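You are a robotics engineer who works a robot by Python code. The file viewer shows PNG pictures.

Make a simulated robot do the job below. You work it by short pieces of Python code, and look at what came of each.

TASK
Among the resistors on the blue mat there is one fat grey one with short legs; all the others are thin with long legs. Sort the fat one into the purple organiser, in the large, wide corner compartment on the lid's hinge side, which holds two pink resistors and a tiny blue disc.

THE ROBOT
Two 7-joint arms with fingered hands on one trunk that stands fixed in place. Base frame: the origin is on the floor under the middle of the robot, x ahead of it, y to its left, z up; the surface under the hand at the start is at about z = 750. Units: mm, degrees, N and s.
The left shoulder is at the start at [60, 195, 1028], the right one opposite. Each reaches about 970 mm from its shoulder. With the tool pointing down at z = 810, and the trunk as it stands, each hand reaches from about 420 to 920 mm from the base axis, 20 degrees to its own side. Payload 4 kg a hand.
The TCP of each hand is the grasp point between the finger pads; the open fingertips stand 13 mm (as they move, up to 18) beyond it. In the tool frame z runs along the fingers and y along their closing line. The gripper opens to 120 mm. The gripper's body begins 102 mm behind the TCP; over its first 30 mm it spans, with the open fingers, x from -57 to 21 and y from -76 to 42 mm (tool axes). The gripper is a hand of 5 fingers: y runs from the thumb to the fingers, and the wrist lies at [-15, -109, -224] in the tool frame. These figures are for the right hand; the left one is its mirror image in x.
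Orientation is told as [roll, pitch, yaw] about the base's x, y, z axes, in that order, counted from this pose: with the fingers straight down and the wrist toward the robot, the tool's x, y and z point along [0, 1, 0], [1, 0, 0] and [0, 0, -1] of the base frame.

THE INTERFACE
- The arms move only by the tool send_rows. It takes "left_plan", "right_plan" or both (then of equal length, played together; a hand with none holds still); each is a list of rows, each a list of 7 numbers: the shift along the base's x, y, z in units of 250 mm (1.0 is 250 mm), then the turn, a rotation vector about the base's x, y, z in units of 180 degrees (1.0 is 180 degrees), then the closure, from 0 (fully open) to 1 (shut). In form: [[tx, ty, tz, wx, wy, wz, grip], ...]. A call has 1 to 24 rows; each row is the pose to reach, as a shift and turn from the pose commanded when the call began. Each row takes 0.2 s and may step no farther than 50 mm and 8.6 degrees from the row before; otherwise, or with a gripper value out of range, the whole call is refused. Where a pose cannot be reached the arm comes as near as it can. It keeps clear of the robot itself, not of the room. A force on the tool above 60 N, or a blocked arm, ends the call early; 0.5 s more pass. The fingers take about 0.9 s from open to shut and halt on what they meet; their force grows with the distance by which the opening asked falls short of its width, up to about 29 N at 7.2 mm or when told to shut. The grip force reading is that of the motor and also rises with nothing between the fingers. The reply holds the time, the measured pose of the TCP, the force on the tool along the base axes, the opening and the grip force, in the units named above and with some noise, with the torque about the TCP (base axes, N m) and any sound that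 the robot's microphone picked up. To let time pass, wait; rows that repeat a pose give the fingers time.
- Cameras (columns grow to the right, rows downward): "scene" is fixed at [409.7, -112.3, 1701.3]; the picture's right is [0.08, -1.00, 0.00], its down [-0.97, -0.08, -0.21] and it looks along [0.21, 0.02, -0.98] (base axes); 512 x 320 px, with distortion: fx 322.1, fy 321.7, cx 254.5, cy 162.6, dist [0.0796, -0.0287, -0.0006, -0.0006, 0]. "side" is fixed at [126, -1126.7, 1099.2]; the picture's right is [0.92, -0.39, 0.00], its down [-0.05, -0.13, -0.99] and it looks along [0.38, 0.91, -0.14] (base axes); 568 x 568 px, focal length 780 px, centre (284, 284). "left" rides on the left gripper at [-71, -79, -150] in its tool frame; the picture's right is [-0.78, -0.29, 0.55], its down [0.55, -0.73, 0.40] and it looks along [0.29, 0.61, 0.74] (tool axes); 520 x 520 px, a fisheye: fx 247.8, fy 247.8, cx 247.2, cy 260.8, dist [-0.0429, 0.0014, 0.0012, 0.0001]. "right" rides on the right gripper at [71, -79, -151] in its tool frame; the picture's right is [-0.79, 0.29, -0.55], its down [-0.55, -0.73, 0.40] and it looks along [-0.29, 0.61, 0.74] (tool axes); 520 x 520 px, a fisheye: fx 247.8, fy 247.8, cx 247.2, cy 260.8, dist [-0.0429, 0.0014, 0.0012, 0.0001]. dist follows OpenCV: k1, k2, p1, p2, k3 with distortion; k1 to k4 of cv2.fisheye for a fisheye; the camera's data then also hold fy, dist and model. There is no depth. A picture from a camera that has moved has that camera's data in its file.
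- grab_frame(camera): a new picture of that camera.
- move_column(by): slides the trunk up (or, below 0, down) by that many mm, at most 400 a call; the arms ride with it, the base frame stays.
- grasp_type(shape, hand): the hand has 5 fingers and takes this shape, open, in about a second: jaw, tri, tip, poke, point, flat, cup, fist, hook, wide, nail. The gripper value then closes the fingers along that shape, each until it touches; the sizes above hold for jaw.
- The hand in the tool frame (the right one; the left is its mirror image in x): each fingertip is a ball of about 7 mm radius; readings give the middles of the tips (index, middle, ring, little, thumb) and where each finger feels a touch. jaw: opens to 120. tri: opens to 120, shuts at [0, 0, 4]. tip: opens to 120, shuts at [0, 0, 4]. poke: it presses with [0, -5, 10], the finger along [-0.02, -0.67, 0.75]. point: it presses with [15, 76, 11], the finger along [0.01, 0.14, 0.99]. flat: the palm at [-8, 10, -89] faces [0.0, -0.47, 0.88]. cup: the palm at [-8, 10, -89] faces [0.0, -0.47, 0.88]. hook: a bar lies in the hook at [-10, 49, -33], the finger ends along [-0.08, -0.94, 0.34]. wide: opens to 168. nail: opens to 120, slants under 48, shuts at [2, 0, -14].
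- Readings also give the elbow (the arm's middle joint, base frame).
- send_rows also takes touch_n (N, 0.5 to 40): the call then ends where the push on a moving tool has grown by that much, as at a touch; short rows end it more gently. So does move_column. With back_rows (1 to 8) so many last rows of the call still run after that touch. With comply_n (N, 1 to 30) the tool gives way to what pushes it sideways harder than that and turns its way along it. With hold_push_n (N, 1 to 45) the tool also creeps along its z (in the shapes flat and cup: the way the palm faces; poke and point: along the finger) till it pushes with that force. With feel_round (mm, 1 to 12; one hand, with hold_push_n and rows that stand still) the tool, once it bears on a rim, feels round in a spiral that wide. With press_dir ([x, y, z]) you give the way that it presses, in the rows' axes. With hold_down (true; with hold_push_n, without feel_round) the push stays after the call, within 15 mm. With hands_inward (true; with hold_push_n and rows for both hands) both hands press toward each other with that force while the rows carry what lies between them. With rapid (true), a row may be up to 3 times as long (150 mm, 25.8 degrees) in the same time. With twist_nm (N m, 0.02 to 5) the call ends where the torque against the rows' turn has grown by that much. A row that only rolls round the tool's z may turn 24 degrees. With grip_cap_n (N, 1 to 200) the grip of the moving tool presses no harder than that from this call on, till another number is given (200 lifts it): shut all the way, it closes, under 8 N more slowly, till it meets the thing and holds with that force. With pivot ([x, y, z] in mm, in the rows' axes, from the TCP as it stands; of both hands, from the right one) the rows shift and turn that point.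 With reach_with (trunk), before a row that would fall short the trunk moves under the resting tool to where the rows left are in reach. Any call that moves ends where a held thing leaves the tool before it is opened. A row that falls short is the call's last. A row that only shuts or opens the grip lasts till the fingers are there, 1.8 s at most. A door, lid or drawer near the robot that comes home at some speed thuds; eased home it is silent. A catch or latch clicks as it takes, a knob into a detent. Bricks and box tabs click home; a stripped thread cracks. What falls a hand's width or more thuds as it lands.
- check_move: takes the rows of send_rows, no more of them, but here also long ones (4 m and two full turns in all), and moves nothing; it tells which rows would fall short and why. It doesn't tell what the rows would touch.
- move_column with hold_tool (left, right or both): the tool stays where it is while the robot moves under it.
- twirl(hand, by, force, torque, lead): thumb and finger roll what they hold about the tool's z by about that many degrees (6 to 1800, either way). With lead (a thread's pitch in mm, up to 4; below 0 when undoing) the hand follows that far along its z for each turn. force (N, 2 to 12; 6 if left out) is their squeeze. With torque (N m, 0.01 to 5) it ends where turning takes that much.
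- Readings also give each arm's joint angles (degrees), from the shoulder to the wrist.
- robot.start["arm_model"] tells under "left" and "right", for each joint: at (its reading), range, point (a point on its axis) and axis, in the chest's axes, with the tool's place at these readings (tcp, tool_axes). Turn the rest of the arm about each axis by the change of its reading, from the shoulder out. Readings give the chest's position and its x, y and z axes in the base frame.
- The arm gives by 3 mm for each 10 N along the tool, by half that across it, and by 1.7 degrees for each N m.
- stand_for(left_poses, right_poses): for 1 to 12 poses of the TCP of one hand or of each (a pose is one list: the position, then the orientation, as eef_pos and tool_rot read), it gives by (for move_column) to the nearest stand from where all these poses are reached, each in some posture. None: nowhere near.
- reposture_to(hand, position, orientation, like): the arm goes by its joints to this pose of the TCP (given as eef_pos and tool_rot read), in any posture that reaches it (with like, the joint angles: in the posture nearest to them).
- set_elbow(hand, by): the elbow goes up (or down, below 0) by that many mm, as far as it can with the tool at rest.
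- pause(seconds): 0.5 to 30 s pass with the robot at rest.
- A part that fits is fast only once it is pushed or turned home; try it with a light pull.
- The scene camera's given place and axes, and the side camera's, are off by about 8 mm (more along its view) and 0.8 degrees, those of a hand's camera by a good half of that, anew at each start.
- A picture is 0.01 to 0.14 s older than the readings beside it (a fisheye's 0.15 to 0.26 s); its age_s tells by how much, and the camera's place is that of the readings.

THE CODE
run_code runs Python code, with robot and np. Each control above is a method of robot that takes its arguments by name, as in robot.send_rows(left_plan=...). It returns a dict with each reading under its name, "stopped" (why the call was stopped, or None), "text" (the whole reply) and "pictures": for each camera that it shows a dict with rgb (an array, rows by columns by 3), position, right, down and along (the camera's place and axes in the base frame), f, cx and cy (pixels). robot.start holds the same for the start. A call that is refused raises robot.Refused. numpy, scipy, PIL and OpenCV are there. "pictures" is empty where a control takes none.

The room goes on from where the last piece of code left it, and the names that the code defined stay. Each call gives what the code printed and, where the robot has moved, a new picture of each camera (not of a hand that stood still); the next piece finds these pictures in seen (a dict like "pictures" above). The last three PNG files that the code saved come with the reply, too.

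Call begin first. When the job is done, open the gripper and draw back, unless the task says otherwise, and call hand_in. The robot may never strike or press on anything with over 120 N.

Request:
begin()

```text
The code runs in /workdir/runs/start0.
clock: 0.0
left_eef_pos: [659.4, 158.5, 1039.8]
left_tool_rot: [0.1, 0.1, -0.1]
left_force: [0.7, -0.1, 0.4]
left_torque: [-0.02, -0.01, -0.02]
left_opening: 119.6
left_grip_force: 0.0
left_shape: jaw
left_fingertips: [[-5.4, 66.3, 5.0], [11.4, 67.2, 4.9], [27.6, 68.1, 0.4], [43.2, 68.7, -17.4], [-0.2, -66.9, 1.9]]
left_joint angles: [-17.8, 18.9, -1.4, 101.6, -47.2, 35.6, 43.3]
left_elbow: [200.5, 263.9, 1345.0]
right_eef_pos: [572.9, -361.8, 984.8]
right_tool_rot: [-0.1, 0.1, 0.0]
right_force: [0.2, 0.2, -0.5]
right_torque: [0.03, 0.03, -0.04]
right_opening: 119.6
right_grip_force: 0.0
right_shape: jaw
right_fingertips: [[6.1, 66.5, 5.1], [-10.5, 66.9, 5.2], [-28.5, 68.1, -0.8], [-42.9, 68.8, -17.8], [0.4, -67.0, 2.1]]
right_joint angles: [4.7, 5.5, -2.6, 114.3, -29.6, 22.8, 9.6]
right_elbow: [133.4, -320.6, 1355.3]
trunk travel left (down, up): [-450.0, 140.0]
chest position: [1.7, -0.3, 1027.0]
chest axes: [[1.0, 0.0, -0.0018], [0.0, 1.0, 0.0004], [0.0018, -0.0004, 1.0]]
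at 0 s; pictures: scene, right, left, side
```

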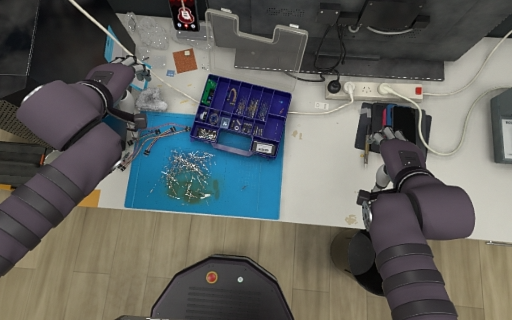

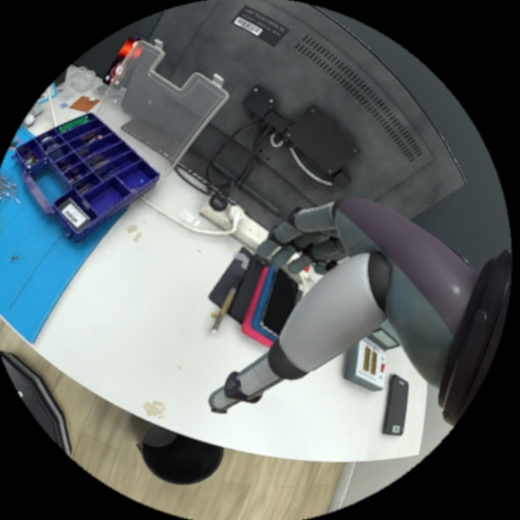

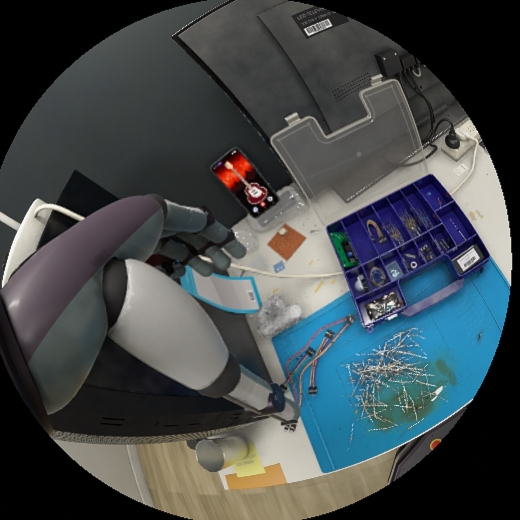

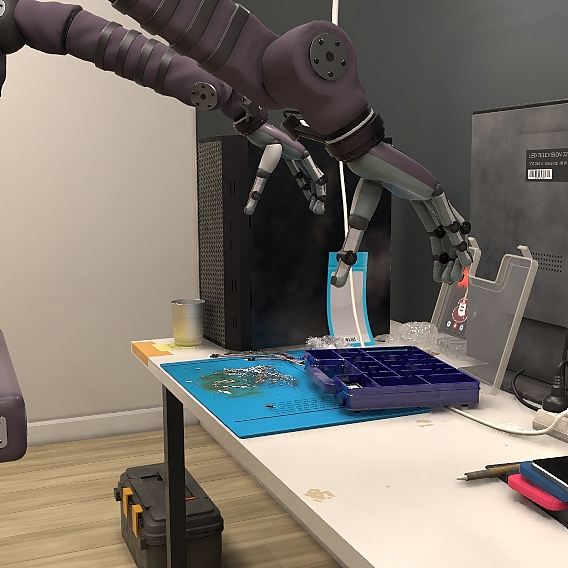

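```python
import cv2, numpy as np
from PIL import Image
P=robot.start['pictures']
for k,v in P.items(): print(k,{a:(b if a!='rgb' else b.shape) for a,b in v.items()})
print(robot.start.keys())
def crop(p,box,s,name):
    im=Image.fromarray(p['rgb']).crop(box); im=im.resize((int(im.width*s),int(im.height*s)),Image.BICUBIC); im.save(name)
crop(P['scene'],(110,50,310,230),5,'a.png')
crop(P['left'],(300,160,510,470),4,'b.png')
crop(P['side'],(150,320,500,450),4,'c.png')
```

```text
scene {'position': array([ 409.7, -112.3, 1701.3]), 'right': array([ 0.0806, -0.9967,  0.    ]), 'down': array([-0.9739, -0.0788, -0.2127]), 'along': array([ 0.212 ,  0.0171, -0.9771]), 'f': 322.1, 'cx': 254.5, 'cy': 162.6, 'fy': 321.7, 'dist': array([ 0.0796, -0.0287, -0.0006, -0.0006,  0.    ]), 'model': 'radial', 'age_s': 0.045, 'rgb': (320, 512, 3)}
right {'position': array([ 493.3, -289.8, 1134.9]), 'right': array([ 0.2904, -0.7855,  0.5464]), 'down': array([-0.7353, -0.5486, -0.3978]), 'along': array([ 0.6123, -0.2863, -0.7369]), 'f': 247.8, 'cx': 247.2, 'cy': 260.8, 'fy': 247.8, 'dist': array([-0.0429,  0.0014,  0.0012,  0.0001]), 'model': 'fisheye', 'age_s': 0.191, 'rgb': (520, 520, 3)}
left {'position': array([ 581.8,   88.6, 1190.9]), 'right': array([-0.2912, -0.7837, -0.5486]), 'down': array([-0.7356,  0.55  , -0.3954]), 'along': array([ 0.6116,  0.2884, -0.7367]), 'f': 247.8, 'cx': 247.2, 'cy': 260.8, 'fy': 247.8, 'dist': array([-0.0429,  0.0014,  0.0012,  0.0001]), 'model': 'fisheye', 'age_s': 0.235, 'rgb': (520, 520, 3)}
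side {'position': array([  126. , -1126.7,  1099.2]), 'right': array([ 0.9226, -0.3856,  0.    ]), 'down': array([-0.0524, -0.1255, -0.9907]), 'along': array([ 0.3821,  0.9141, -0.136 ]), 'f': 780.3, 'cx': 284.0, 'cy': 284.0, 'age_s': 0.029, 'rgb': (568, 568, 3)}
dict_keys(['stopped', 'text', 'clock', 'left_eef_pos', 'left_tool_rot', 'left_force', 'left_torque', 'left_opening', 'left_grip_force', 'left_shape', 'left_fingertips', 'left_joint angles', 'left_elbow', 'right_eef_pos', 'right_tool_rot', 'right_force', 'right_torque', 'right_opening', 'right_grip_force', 'right_shape', 'right_fingertips', 'right_joint angles', 'right_elbow', 'trunk travel left (down, up)', 'chest position', 'chest axes', 'pictures', 'arm_model'])
at 0 s; pictures: a.png, b.png, c.png
```

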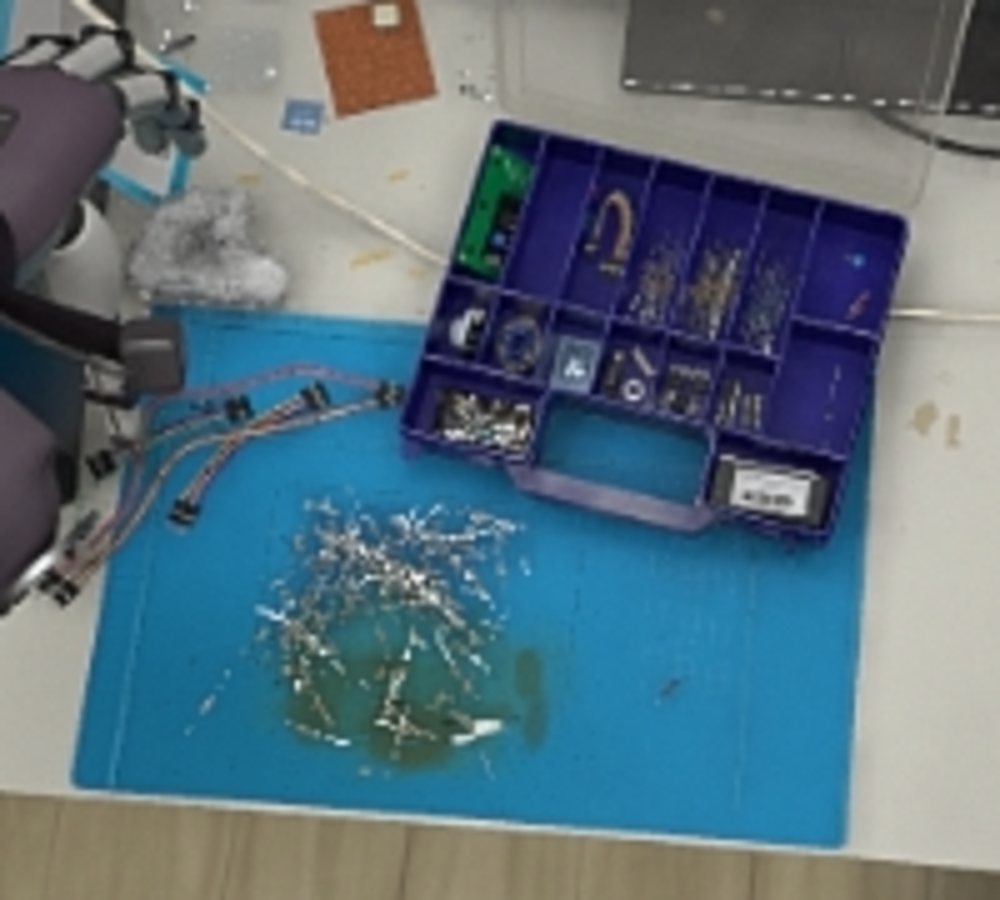

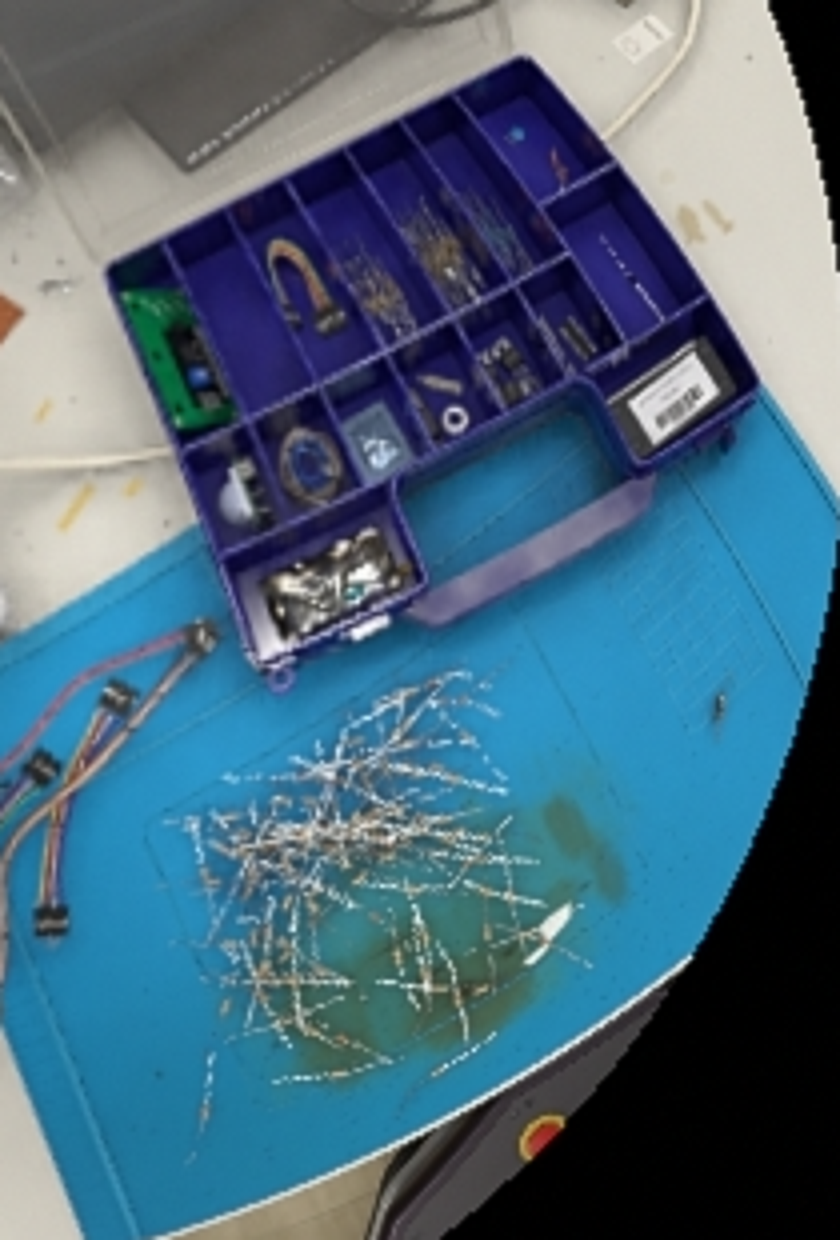

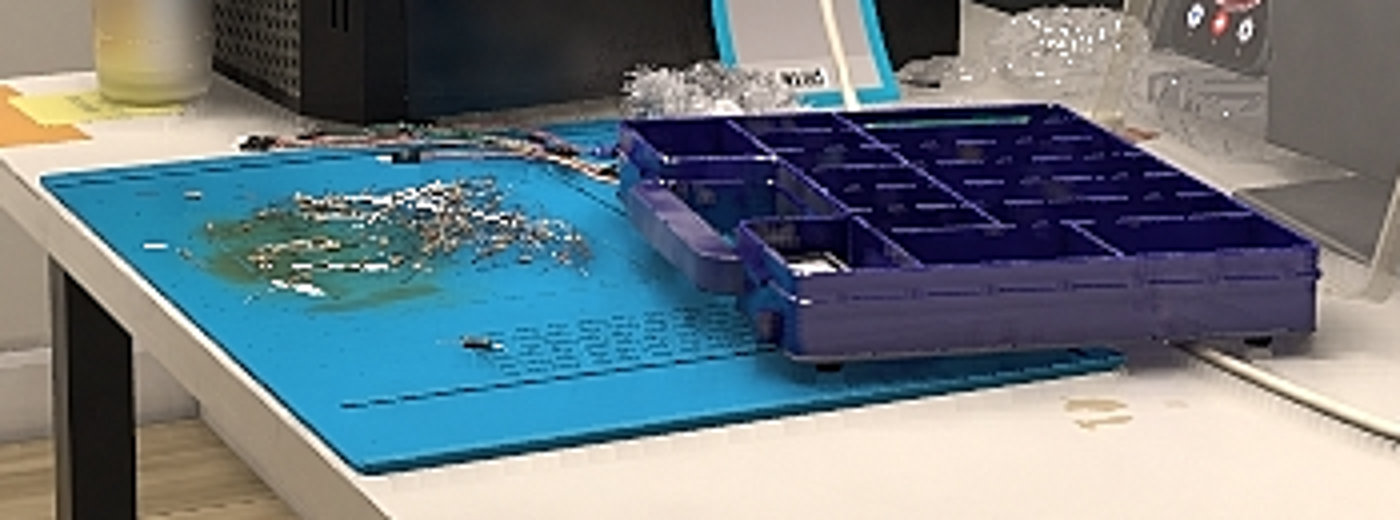

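```python
from scipy.spatial.transform import Rotation as Rot
def ray(p,u,v):
    fx=p['f'];fy=p.get('fy',fx)
    K=np.array([[fx,0,p['cx']],[0,fy,p['cy']],[0,0,1.]])
    pt=np.array([[[u,v]]],float)
    m=p.get('model')
    if m=='fisheye': xy=cv2.fisheye.undistortPoints(pt,K,np.array(p['dist'],float))[0,0]
    elif m=='radial': xy=cv2.undistortPoints(pt,K,np.array(p['dist'],float))[0,0]
    else: xy=np.array([(u-p['cx'])/fx,(v-p['cy'])/fy])
    d=xy[0]*np.array(p['right'])+xy[1]*np.array(p['down'])+np.array(p['along'])
    return np.array(p['position'],float),d/np.linalg.norm(d)
def onz(p,u,v,z):
    o,d=ray(p,u,v); return o+d*(z-o[2])/d[2]
def proj(p,X):
    X=np.atleast_2d(X).astype(float)-p['position']
    C=np.stack([X@p['right'],X@p['down'],X@p['along']],1)
    fx=p['f'];fy=p.get('fy',fx)
    K=np.array([[fx,0,p['cx']],[0,fy,p['cy']],[0,0,1.]])
    m=p.get('model')
    if m=='fisheye': return cv2.fisheye.projectPoints(C[None],np.zeros(3),np.zeros(3),K,np.array(p['dist'],float))[0][0]
    if m=='radial': return cv2.projectPoints(C,np.zeros(3),np.zeros(3),K,np.array(p['dist'],float))[0][:,0]
    return np.stack([C[:,0]/C[:,2]*fx+p['cx'],C[:,1]/C[:,2]*fy+p['cy']],1)
def tri(rs):
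    A=np.zeros((3,3));b=np.zeros(3)
    for o,d in rs:
        M=np.eye(3)-np.outer(d,d);A+=M;b+=M@o
    X=np.linalg.solve(A,b)
    return X,[round(float(np.linalg.norm(np.cross(X-o,d))),2) for o,d in rs]
np.set_printoptions(precision=2,suppress=True)
S,L,Sd,Rr=P['scene'],P['left'],P['side'],P['right']
def uv(x,y,x0,y0,s): return (x+.5)/s-.5+x0,(y+.5)/s-.5+y0
print('res',tri([ray(S,*uv(670,688,110,50,5)),ray(L,*uv(720,706,300,160,4)),ray(Sd,*uv(480,344,150,320,4))]))
print('corner far right',tri([ray(S,*uv(908,216,110,50,5)),ray(L,*uv(527,57,300,160,4)),ray(Sd,*uv(1314,240,150,320,4))]))
print('corner far left',tri([ray(S,*uv(497,122,110,50,5)),ray(L,*uv(107,270,300,160,4)),ray(Sd,*uv(1058,106,150,320,4))]))
print('divider T',tri([ray(S,*uv(792,319,110,50,5)),ray(L,*uv(540,205,300,160,4))]))
print('disc',tri([ray(S,*uv(856,260,110,50,5)),ray(L,*uv(516,134,300,160,4))]))
print('pink',tri([ray(S,*uv(860,302,110,50,5)),ray(L,*uv(559,166,300,160,4))]))
print('mat corner',tri([ray(S,*uv(845,847,110,50,5)),ray(Sd,*uv(365,470,150,320,4))]))
print(robot.start['arm_model'])
```

```text
res (array([535.94, -71.62, 761.1 ]), [2.18, 8.04, 7.24])
corner far right (array([ 826.72, -190.7 ,  797.14]), [2.48, 6.0, 4.71])
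corner far left (array([872.95,  63.04, 792.24]), [1.73, 4.74, 6.31])
divider T (array([ 754.33, -124.46,  801.07]), [2.1, 2.1])
disc (array([ 806.34, -161.44,  771.68]), [2.6, 2.6])
pink (array([ 777.6 , -165.46,  773.28]), [3.62, 3.62])
mat corner (array([ 456.77, -179.44,  755.68]), [2.75, 2.75])
{'left': {'at': [-17.8, 18.91, -1.43, 101.57, -47.2, 35.58, 43.34], 'range': [[-129.0, 129.0], [-84.0, 118.0], [-147.0, 147.0], [2.0, 147.0], [-164.0, 164.0], [-115.0, 115.0], [-172.0, 172.0]], 'point': [[58.4, 138.0, -155.8], [58.2, 195.1, 0.3], [90.6, 219.6, 97.9], [200.5, 263.1, 317.5], [312.5, 223.7, 305.6], [547.3, 174.9, 238.1], [589.5, 174.8, 182.3]], 'axis': [[-0.0017, 0.3433, 0.9392], [0.3063, 0.8943, -0.3263], [-0.307, -0.2317, -0.9231], [0.2836, 0.9036, -0.3211], [-0.8285, 0.3995, 0.3925], [0.547, 0.7275, 0.4142], [-0.604, 0.0004, 0.797]], 'slides': [False, False, False, False, False, False, False], 'tcp': [656.5, 159.8, 14.7], 'tool_axes': [[0.0, 1.0, -0.0005], [1.0, 0.0, 0.0027], [0.0027, -0.0005, -1.0]]}, 'right': {'at': [4.74, 5.54, -2.6, 114.29, -29.6, 22.78, 9.58], 'range': [[-129.0, 129.0], [-84.0, 118.0], [-147.0, 147.0], [2.0, 147.0], [-164.0, 164.0], [-115.0, 115.0], [-172.0, 172.0]], 'point': [[58.4, -137.3, -155.7], [58.2, -194.2, 0.5], [68.2, -231.0, 99.0], [128.7, -320.2, 324.0], [244.7, -326.2, 296.9], [460.4, -374.7, 182.1], [502.7, -374.8, 126.3]], 'axis': [[0.0017, 0.3425, -0.9395], [0.082, 0.9363, 0.3415], [0.0946, -0.3484, 0.9326], [0.127, 0.9333, 0.3358], [0.8611, 0.0643, -0.5045], [-0.1328, 0.986, -0.1009], [0.6039, -0.0003, -0.7971]], 'slides': [False, False, False, False, False, False, False], 'tcp': [569.6, -359.8, -41.3], 'tool_axes': [[-0.0001, 1.0, -0.0004], [1.0, 0.0001, 0.0025], [0.0025, -0.0004, -1.0]]}}
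at 0 s; pictures: none, as the robot has not moved
```

```python
R0=np.array([[0,1,0],[1,0,0],[0,0,-1.]]).T
st={'r':robot.start}
def Rof(rpy): return Rot.from_euler('xyz',rpy,degrees=True)
cmd={'right':[np.array(robot.start['right_eef_pos'],float),Rof([0,0,0]),0.0],'left':[np.array(robot.start['left_eef_pos'],float),Rof([0,0,0]),0.0]}
def show(r,h='right'):
    print('t',r['clock'],'stop',r['stopped'],'pos',r[h+'_eef_pos'],'rot',r[h+'_tool_rot'],'F',r[h+'_force'],'open',r[h+'_opening'],'gf',r[h+'_grip_force'])
def plan(pos,rpy=None,g=None,h='right',step=30,astep=6,hold=1):
    r=st['r'];p0=np.array(r[h+'_eef_pos']);q0=Rof(r[h+'_tool_rot'])
    d=np.array(pos,float)-p0
    w=np.zeros(3) if rpy is None else (Rof(rpy)*q0.inv()).as_rotvec(degrees=True)
    if g is None: g=cmd[h][2]
    n=max(1,int(np.ceil(np.linalg.norm(d)/step)),int(np.ceil(np.linalg.norm(w)/astep)))
    rows=[list(d*(i+1)/n/250)+list(w*(i+1)/n/180)+[g] for i in range(n)]
    rows+= [rows[-1]]*min(hold,24-n)
    return [[float(x) for x in rr] for rr in rows],g
def go(pos,rpy=None,g=None,h='right',step=30,astep=6,hold=1,**kw):
    rows,g=plan(pos,rpy,g,h,step,astep,hold)
    r=robot.send_rows(**{h+'_plan':rows},**kw);cmd[h][2]=g;st['r']=r;show(r,h);return r
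def rel(d,g=None,h='right',n=1,hold=0,**kw):
    if g is None: g=cmd[h][2]
    d=np.array(d,float)
    rows=[[float(x) for x in list(d*(i+1)/n/250)+[0,0,0,g]] for i in range(n)]
    rows+=[rows[-1]]*hold
    r=robot.send_rows(**{h+'_plan':rows},**kw);cmd[h][2]=g;st['r']=r;show(r,h);return r
def snap(c): return robot.grab_frame(camera=c)['pictures'][c]
print(robot.check_move(right_plan=plan([536,-90,880],[0,0,0])[0])['text'])
r=go([550,-110,960],[0,0,0])
r=go([536,-90,870],[0,0,0])
print(r['text'])
```

```text
every row is in reach
right fingertips at the last pose, as now bent (base frame): [[602.0, -82.0, 875.0], [602.0, -99.0, 875.0], [603.0, -116.0, 880.0], [604.0, -131.0, 898.0], [468.0, -88.0, 878.0]]
t 3.1 stop None pos [550.9, -109.2, 960.4] rot [-0.1, 0.1, 0.0] F [-0.7, 0.0, 0.3] open 119.7 gf 0.0
t 4.5 stop None pos [533.4, -88.9, 867.7] rot [0.3, -0.2, 0.0] F [-0.6, 0.2, 0.2] open 119.7 gf 0.0
clock: 4.5
left_eef_pos: [659.7, 159.2, 1040.2]
left_tool_rot: [0.1, 0.1, -0.1]
left_force: [0.6, -1.2, -1.1]
left_torque: [0.0, 0.03, 0.02]
left_opening: 119.6
left_grip_force: 0.1
left_shape: jaw
left_fingertips: [[-5.4, 66.3, 5.0], [11.4, 67.2, 4.9], [27.6, 68.1, 0.4], [43.2, 68.7, -17.4], [-0.2, -66.9, 1.9]]
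left_joint angles: [-17.7, 18.9, -1.4, 101.5, -47.1, 35.7, 43.2]
left_elbow: [200.5, 263.9, 1345.0]
right_eef_pos: [533.4, -88.9, 867.7]
right_tool_rot: [0.3, -0.2, 0.0]
right_force: [-0.6, 0.2, 0.2]
right_torque: [0.0, 0.02, 0.0]
right_opening: 119.7
right_grip_force: 0.0
right_shape: jaw
right_fingertips: [[6.1, 66.5, 5.1], [-10.5, 66.9, 5.2], [-28.5, 68.1, -0.8], [-42.9, 68.8, -17.8], [0.4, -67.0, 2.1]]
right_joint angles: [-13.2, 19.4, -1.7, 137.8, -118.9, 25.6, 119.3]
right_elbow: [210.6, -273.0, 1340.4]
right joints allow a turn about the tool's z of: [180.0, -340.0]
trunk travel left (down, up): [-450.0, 140.0]
chest position: [1.7, 0.1, 1027.0]
chest axes: [[1.0, 0.0, -0.0018], [0.0, 1.0, 0.0], [0.0018, 0.0, 1.0]]
at 4 s; pictures: scene, right, side
```

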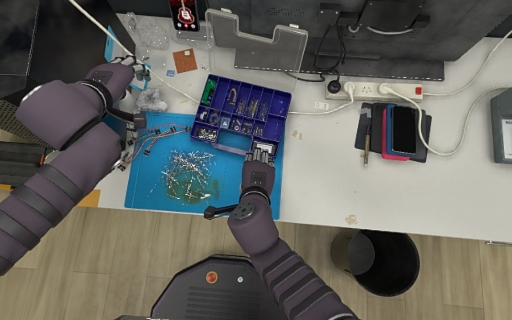

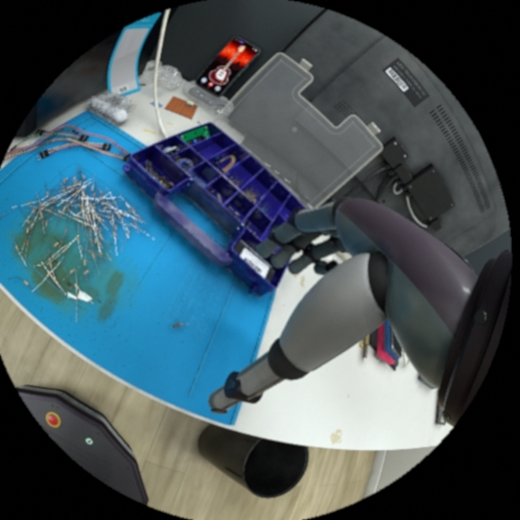

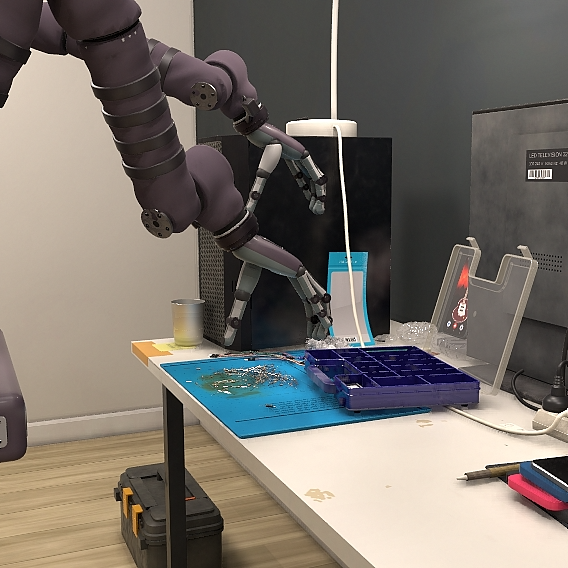

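```python
def top(p,c,half,z,res=0.2,grid=10):
    n=int(2*half/res)
    a=(np.arange(n)-(n-1)/2)*res
    X=c[0]-a[:,None]+0*a[None,:];Y=c[1]-a[None,:]+0*a[:,None]
    Q=proj(p,np.stack([X.ravel(),Y.ravel(),np.full(n*n,z)],1)).reshape(n,n,2).astype(np.float32)
    im=cv2.remap(p['rgb'],Q[...,0],Q[...,1],cv2.INTER_CUBIC)
    if grid:
        for x in np.arange(np.ceil((c[0]-half)/grid)*grid,c[0]+half,grid):
            i=int((c[0]-x)/res+(n-1)/2);cv2.line(im,(0,i),(8,i),(255,255,0),1);cv2.putText(im,str(int(x)),(10,i+4),0,0.4,(255,255,0),1)
        for y in np.arange(np.ceil((c[1]-half)/grid)*grid,c[1]+half,grid):
            i=int((c[1]-y)/res+(n-1)/2);cv2.line(im,(i,0),(i,8),(255,255,0),1);cv2.putText(im,str(int(y)),(i-12,20),0,0.4,(255,255,0),1)
    return im
def avg(c,n=4):
    ps=[snap(c) for i in range(n)]
    p=dict(ps[-1]);p['rgb']=np.mean([q['rgb'] for q in ps],0).round().astype(np.uint8)
    for k in('position','right','down','along'): p[k]=np.mean([q[k] for q in ps],0)
    return p
A1=avg('right')
r=robot.grasp_type(shape='nail',hand='right');st['r']=r;print(r['text'])
r=go([540,-90,815],[0,0,0],g=0.5,hold=3)
print(r['right_fingertips'])
A2=avg('right')
Image.fromarray(np.hstack([top(A1,(536,-72),40,757,0.15),top(A2,(536,-72),40,757,0.15)])).save('a.png')
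Image.fromarray(top(A2,(550,30),140,755,0.3,20)).save('b.png')
```

```text
clock: 5.4
left_eef_pos: [659.7, 159.3, 1040.2]
left_tool_rot: [0.1, 0.1, -0.1]
left_force: [0.0, -0.2, 1.3]
left_torque: [-0.03, -0.01, -0.02]
left_opening: 119.6
left_grip_force: 0.1
left_shape: jaw
left_fingertips: [[-5.4, 66.3, 5.0], [11.4, 67.2, 4.9], [27.6, 68.1, 0.4], [43.2, 68.7, -17.4], [-0.2, -66.9, 1.9]]
left_joint angles: [-17.7, 18.9, -1.4, 101.5, -47.1, 35.7, 43.2]
left_elbow: [200.5, 263.9, 1345.0]
right_eef_pos: [533.2, -88.9, 868.0]
right_tool_rot: [0.4, -0.3, -0.1]
right_force: [-0.8, 0.2, -0.1]
right_torque: [0.0, -0.03, -0.03]
right_opening: 120.0
right_grip_force: 0.1
right_shape: nail
right_fingertips: [[-0.2, 67.3, 5.4], [-9.2, -7.5, -53.0], [-24.1, -10.3, -61.8], [-38.2, -13.3, -67.3], [0.4, -67.0, 2.1]]
right_joint angles: [-13.2, 19.4, -1.6, 137.9, -118.9, 25.5, 119.3]
right_elbow: [210.6, -273.2, 1340.6]
trunk travel left (down, up): [-450.0, 140.0]
chest position: [1.7, 0.1, 1027.0]
chest axes: [[1.0, 0.0, -0.0018], [0.0, 1.0, 0.0], [0.0018, 0.0, 1.0]]
t 6.9 stop None pos [542.1, -88.8, 817.2] rot [-0.2, 0.2, 0.0] F [0.1, -0.3, -0.3] open 59.7 gf 0.1
[[0.5, 37.3, -4.0], [-8.1, -7.4, -54.9], [-24.6, -10.7, -66.0], [-36.7, -11.1, -73.4], [0.0, -37.7, -5.5]]
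at 7 s; pictures: scene, right, side, a.png, b.png
```

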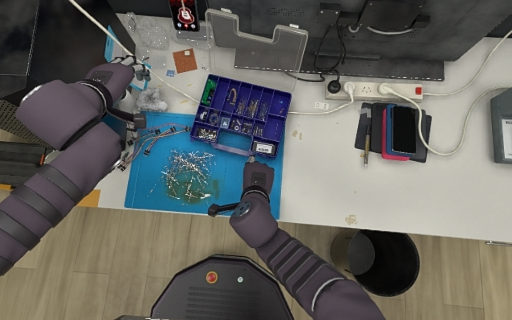

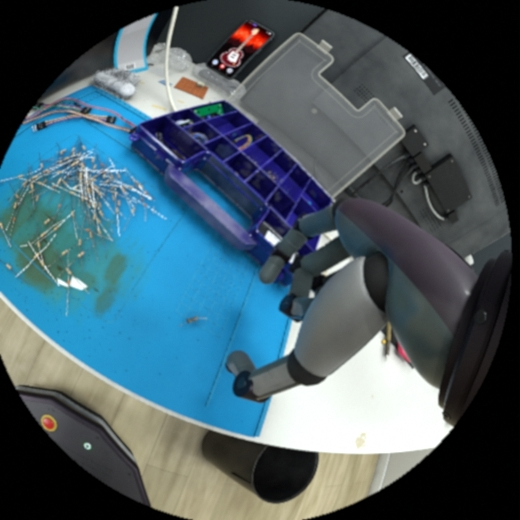

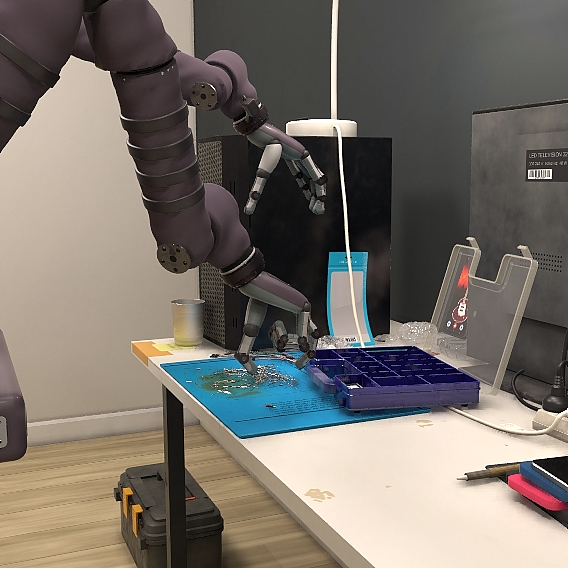

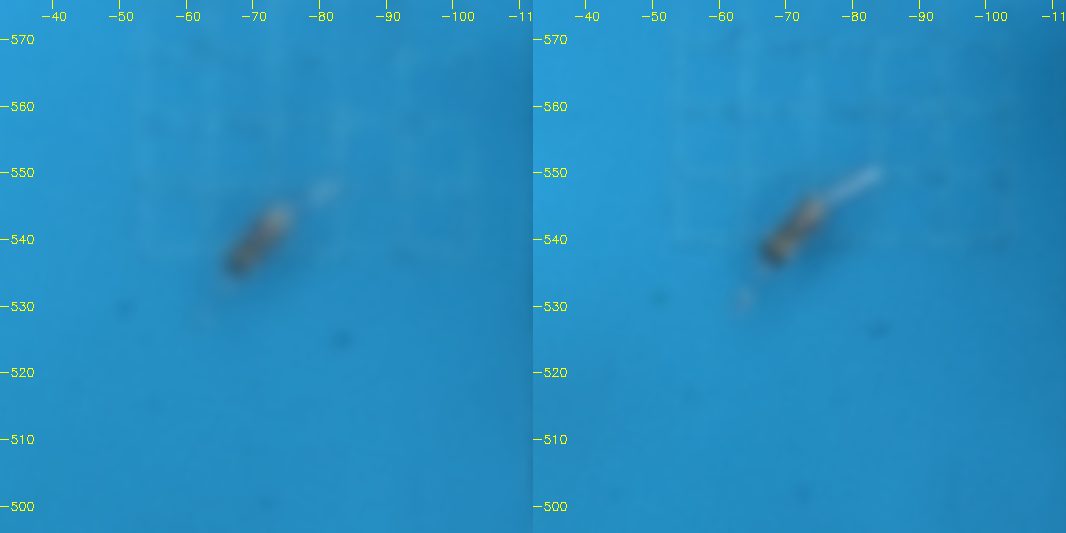

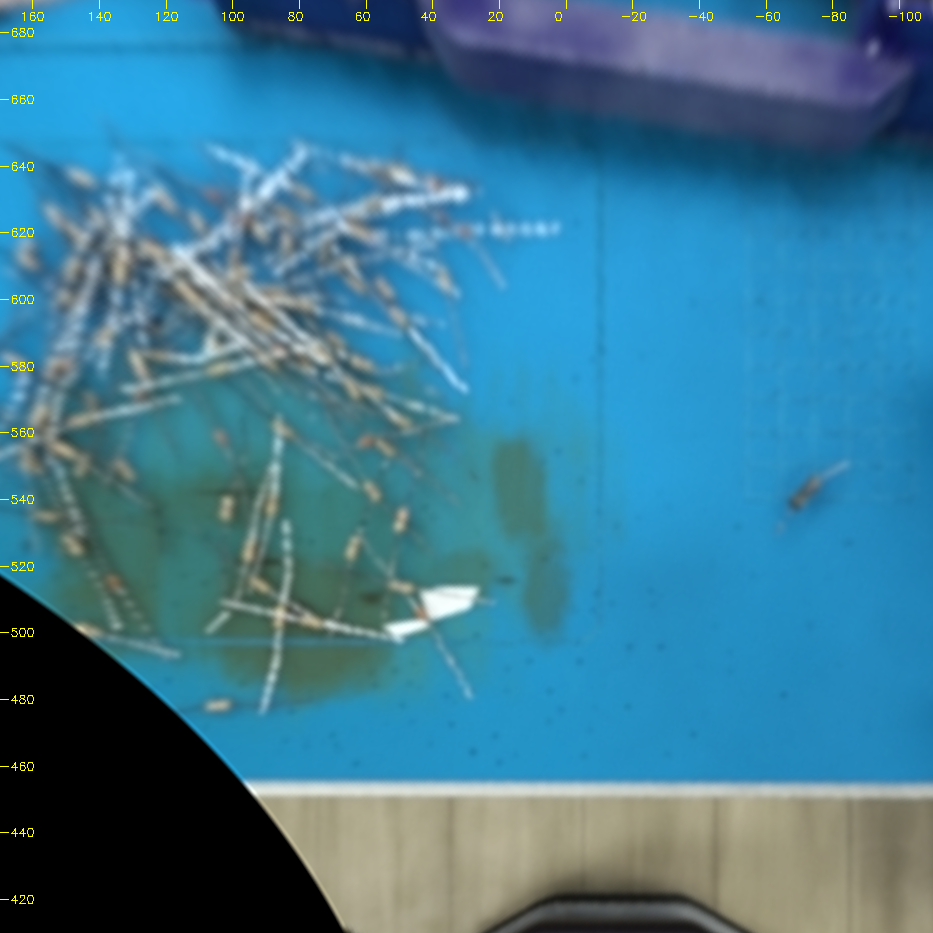

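```python
views=[]
def rec(n=3):
    p=avg('right',n); r=robot.pause(seconds=0.5); st['r']=r
    p['tcp']=np.array(r['right_eef_pos']);p['rot']=np.array(r['right_tool_rot']);p['tips']=np.array(r['right_fingertips']);p['open']=r['right_opening']
    views.append(p);return p
rec()
ims=[]
for pos,yaw in [([540,-71,800],20),([540,-71,800],45),([540,-71,800],80),([560,-40,850],80),([560,-100,800],45),([540,-71,850],45)]:
    rows=plan(pos,[0,0,yaw],0.85)[0]
    c=robot.check_move(right_plan=rows)['text']
    if not c.startswith('every'): print(c); continue
    go(pos,[0,0,yaw],g=0.85,hold=3)
    p=rec(); ims.append(top(p,(540,-71),25,757,0.125))
    print(st['r']['right_joint angles'],p['tips'][[0,4]])
while len(ims)<6: ims.append(ims[0]*0)
Image.fromarray(np.vstack([np.hstack(ims[:3]),np.hstack(ims[3:6])])).save('a.png')
```

```text
t 9.1 stop None pos [538.6, -72.7, 799.5] rot [-0.2, 0.2, 19.9] F [0.7, 0.1, 0.5] open 17.1 gf 0.0
[4.7, 30.4, 6.4, 131.9, -154.2, 18.5, 126.6] [[  1.4  15.4 -12.5]
 [  0.7 -17.  -14.6]]
t 11.4 stop None pos [541.0, -71.6, 799.4] rot [0.4, 0.0, 45.3] F [0.6, -0.3, -0.3] open 16.9 gf 0.1
[22.3, 34.3, 20.8, 125.6, -159.5, 2.4, 102.3] [[  1.4  15.4 -12.5]
 [  0.7 -17.  -14.6]]
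t 13.8 stop None pos [539.9, -70.9, 801.0] rot [0.1, -0.3, 79.8] F [-0.5, 0.2, 0.4] open 16.9 gf 0.0
[11.0, 36.0, 6.8, 115.0, -150.5, -27.7, 67.2] [[  1.4  15.4 -12.5]
 [  0.7 -17.  -14.6]]
t 15.6 stop None pos [559.2, -40.0, 849.7] rot [-0.3, -0.1, 79.9] F [1.2, 1.3, 0.7] open 16.9 gf 0.0
[-4.1, 33.2, -4.5, 111.0, -145.0, -34.1, 70.3] [[  1.4  15.4 -12.5]
 [  0.7 -17.  -14.6]]
t 18.0 stop None pos [559.0, -99.4, 801.1] rot [0.2, 0.3, 45.3] F [0.1, 1.2, -0.8] open 16.9 gf 0.1
[26.4, 34.1, 26.7, 127.2, -121.4, 5.2, 63.8] [[  1.4  15.4 -12.5]
 [  0.7 -17.  -14.6]]
t 19.8 stop None pos [543.0, -70.0, 850.8] rot [-0.2, -0.3, 44.8] F [0.0, -0.6, -0.2] open 17.2 gf 0.0
[15.3, 25.4, 21.6, 131.1, -111.4, 3.1, 63.5] [[  1.4  15.4 -12.5]
 [  0.7 -17.  -14.6]]
at 20 s; pictures: scene, right, side, a.png
```

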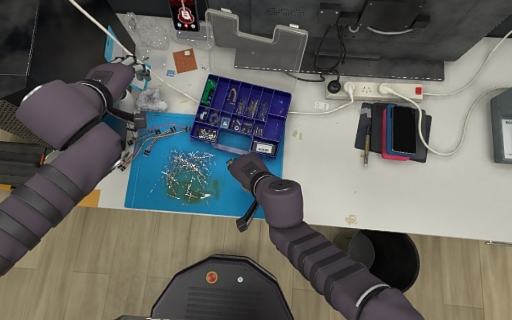

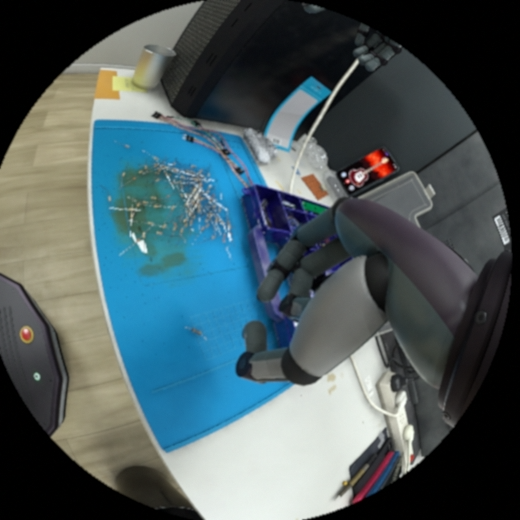

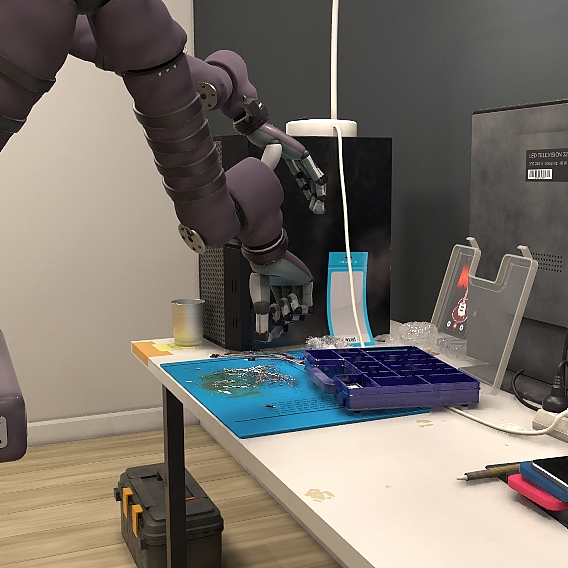

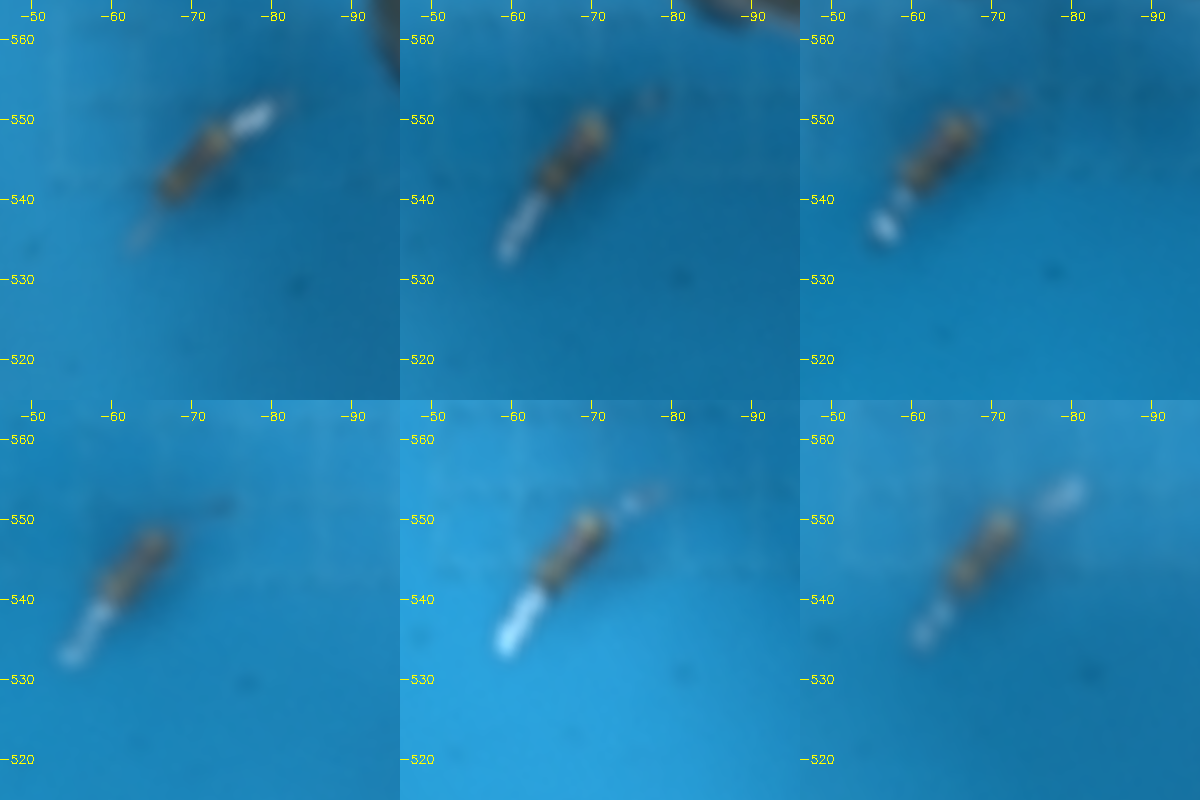

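```python
from scipy.optimize import least_squares
allv=[A1]+views
def toolR(p):
    # tool axes from the camera axes of picture (nominal mount)
    return np.stack([p['right'],p['down'],p['along']],1)
def corr(p,x):
    q=dict(p);C=toolR(p)
    q['position']=p['position']+C@x[:3]
    C2=C@Rot.from_rotvec(x[3:6],degrees=True).as_matrix()
    q['right'],q['down'],q['along']=C2[:,0],C2[:,1],C2[:,2]
    return q
ims=[top(p,(540,-20),130,755,0.5,50) for p in allv]
Image.fromarray(np.vstack([np.hstack(ims[:4]),np.hstack(ims[4:8])])).save('a.png')
p=views[-1]
T=Rof(p['rot']).as_matrix()@R0
tp=p['tcp']+p['tips']@T.T
im=cv2.resize(p['rgb'][240:400,200:360],None,fx=6,fy=6,interpolation=cv2.INTER_CUBIC)
for X in list(tp[[0,4]])+[p['tcp']]:
    u,v=proj(p,X)[0];rad=7/np.linalg.norm(X-p['position'])*247.8
    cv2.circle(im,(int((u-200+.5)*6),int((v-240+.5)*6)),int(rad*6),(255,0,0),1)
Image.fromarray(im).save('b.png')
```

```text
at 20 s; pictures: b.png
```

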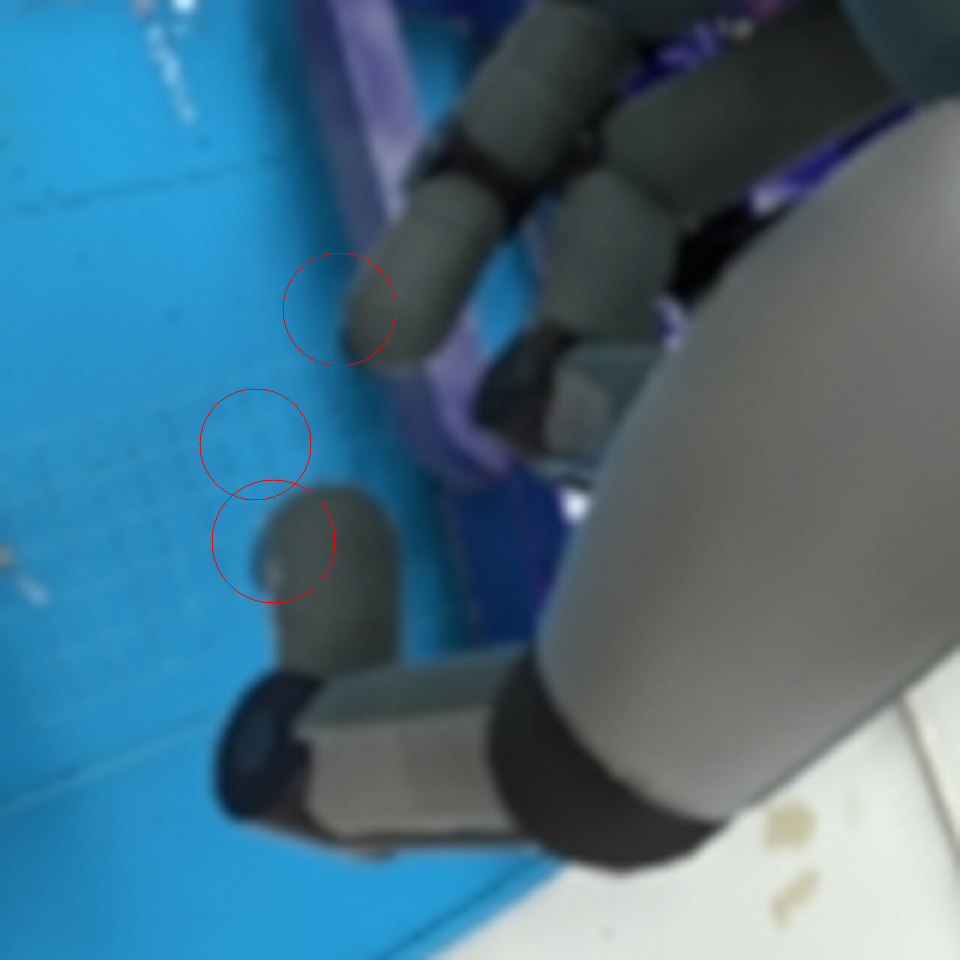

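View /workdir/runs/start0/a.png

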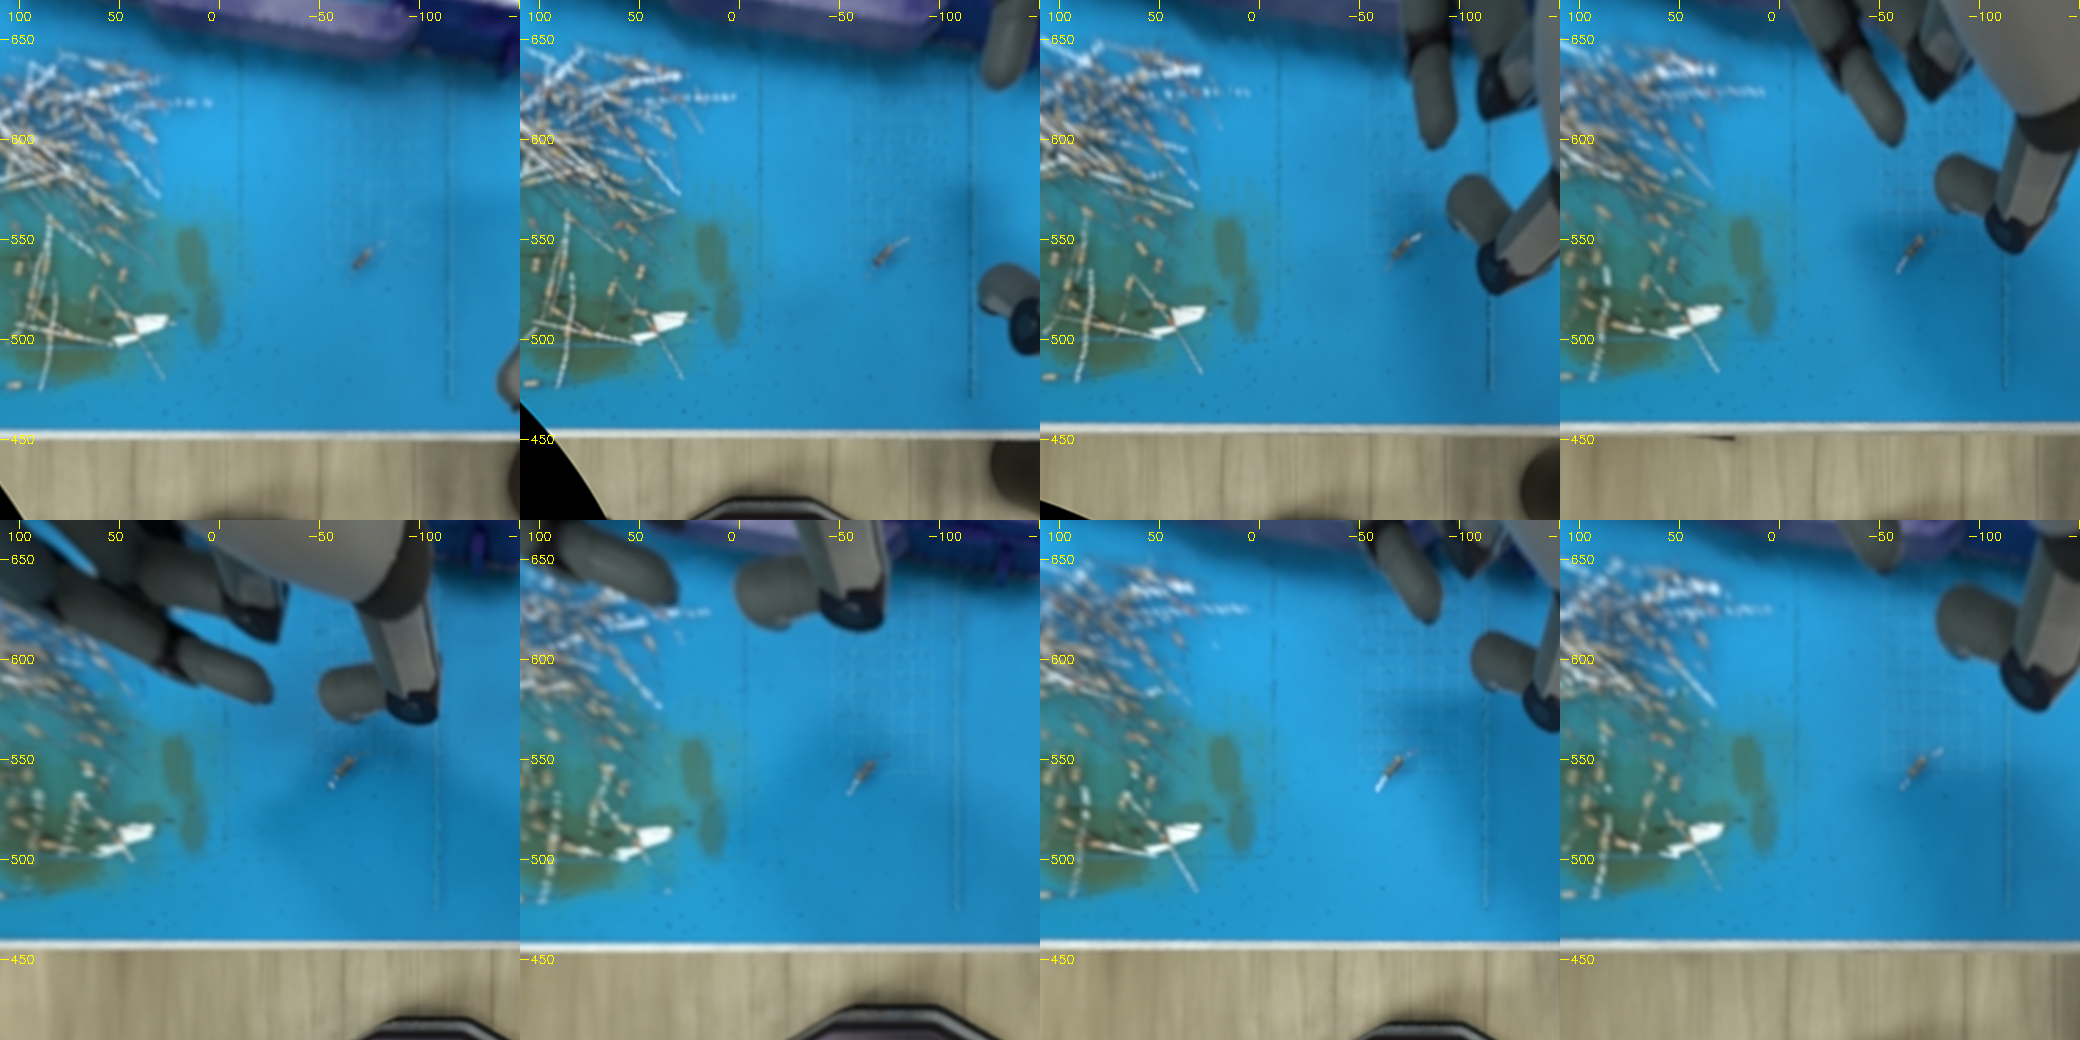

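```python
feats={'res':((541,-71.5),12),'scrap':((508,35),14),'stain':((546,13),18),'stain2':((512,8),16),'corner':((457,-177),12),'spot':((526.5,-84),5)}
res=0.25;obs=[]
ref=allv[1]
def gray(im,name):
    f=im.astype(np.float32)
    if name in('res','stain','stain2','spot'): return f[...,2]+0.5*f[...,1]
    return f[...,0]
for name,(c,h) in feats.items():
    t=gray(top(ref,c,h,755,res,0),name)
    out=[]
    for i,p in enumerate(allv):
        m=14 if name!='spot' else 4
        c2=np.array(c,float)
        if name=='spot': c2=c2+sh_res[i]
        im=gray(top(p,c2,h+m,755,res,0),name)
        cc=cv2.matchTemplate(im,t,cv2.TM_CCOEFF_NORMED);_,mx,_,loc=cv2.minMaxLoc(cc)
        X=np.array([c2[0]-(loc[1]*res-m),c2[1]-(loc[0]*res-m),755])
        out.append((round(mx,2),(X[:2]-c).round(1).tolist()))
        if mx>0.7: obs.append((name,i,proj(p,X)[0]))
    if name=='res': sh_res=[np.array(o[1]) for o in out]
    print(name,out)
names=list(feats)
tipobs=[np.array(uv(397,318,200,240,6)),np.array(uv(334,547,200,240,6))]
def resid(x,wt=1):
    r=[]
    qs=[corr(p,x[:6]) for p in allv]
    for name,i,u in obs:
        k=names.index(name);X=np.array([x[7+2*k],x[8+2*k],x[6]+(2 if name=='res' else 0)])
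        r+=list((proj(qs[i],X)[0]-u)/0.6)
    r+=list(x[:3]/4)+list(x[3:6]/0.5)
    r+=list(wt*(proj(qs[-1],tp[0])[0]-tipobs[0])/1.5)+list(wt*(proj(qs[-1],tp[4])[0]-tipobs[1])/1.5)
    return np.array(r)
x0=np.r_[np.zeros(6),755,np.array([feats[n][0] for n in names]).ravel()]
for wt in(0,1):
    s=least_squares(resid,x0,args=(wt,),loss='soft_l1');print(wt,s.x,np.std(s.fun),resid(s.x,1)[-4:]*1.5)
XC=s.x[:6]
```

```text
res [(0.98, [-1.8, 0.8]), (1.0, [0.0, 0.0]), (0.89, [3.8, 0.2]), (0.92, [4.8, 3.8]), (0.88, [5.5, 8.2]), (0.89, [3.8, 8.2]), (0.82, [5.5, 3.2]), (0.88, [3.8, 2.8])]
scrap [(0.99, [-1.2, -0.8]), (1.0, [0.0, 0.0]), (1.0, [2.8, 0.8]), (0.99, [3.2, 2.8]), (0.98, [3.8, 6.8]), (0.99, [2.5, 7.5]), (0.99, [4.0, 3.2]), (0.99, [4.2, 1.8])]
stain [(0.99, [-2.2, -0.5]), (1.0, [0.0, 0.0]), (1.0, [2.8, 0.8]), (1.0, [3.0, 3.2]), (0.98, [3.8, 7.0]), (0.99, [2.8, 7.8]), (1.0, [4.2, 3.5]), (0.99, [4.2, 2.0])]
stain2 [(0.99, [-1.5, -0.2]), (1.0, [0.0, 0.0]), (0.99, [2.8, 1.0]), (0.99, [3.2, 3.0]), (0.99, [4.0, 7.0]), (0.98, [2.8, 7.5]), (0.99, [4.0, 3.5]), (0.99, [4.2, 2.0])]
corner [(1.0, [-0.8, 2.8]), (1.0, [0.0, 0.0]), (0.95, [1.8, 0.5]), (0.86, [3.2, 3.0]), (0.82, [4.5, 6.8]), (0.86, [3.0, 7.8]), (0.87, [4.0, 2.5]), (0.88, [3.8, 2.0])]
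spot [(0.91, [-1.5, 1.0]), (1.0, [0.0, 0.0]), (0.91, [3.0, 0.7]), (0.73, [4.3, 3.5]), (0.74, [4.8, 7.7]), (0.83, [2.8, 8.0]), (0.81, [4.5, 3.5]), (0.87, [4.5, 2.5])]
0 [  -7.76    1.03   -4.06    0.88    0.3    -0.78  755.54  538.12  -65.07
  503.41   39.93  541.7    19.11  507.85   13.37  456.18 -171.59  524.22
  -77.72] 0.9696297677712825 [-1.25  0.42 -0.76 -0.27]
1 [  -8.34    1.32   -3.23    0.86    0.3    -0.79  754.5   538.12  -65.05
  503.41   39.91  541.7    19.1   507.85   13.37  456.17 -171.58  524.22
  -77.7 ] 0.970841691826976 [-0.37  0.05  0.16 -0.48]
at 20 s; pictures: none, as the robot has not moved
```

```python
ims=[top(corr(p,XC),(538.1,-65.05),18,756.5,0.1) for p in views[1:]]
Image.fromarray(np.vstack([np.hstack(ims[:3]),np.hstack(ims[3:6])])).save('a.png')
go([600,-120,920],[0,0,20])
go([760,-200,900],[0,0,0],hold=3)
B1=corr(rec(),XC)
Image.fromarray(top(B1,(790,-150),80,770,0.2)).save('b.png')
```

```text
t 22.3 stop None pos [597.0, -119.0, 919.8] rot [0.8, -0.7, 20.7] F [-0.7, 0.2, 0.1] open 17.2 gf 0.1
t 24.5 stop None pos [761.4, -200.6, 898.4] rot [0.2, 0.0, 0.1] F [0.9, -1.2, 0.0] open 17.2 gf 0.0
at 25 s; pictures: scene, right, side, a.png, b.png
```

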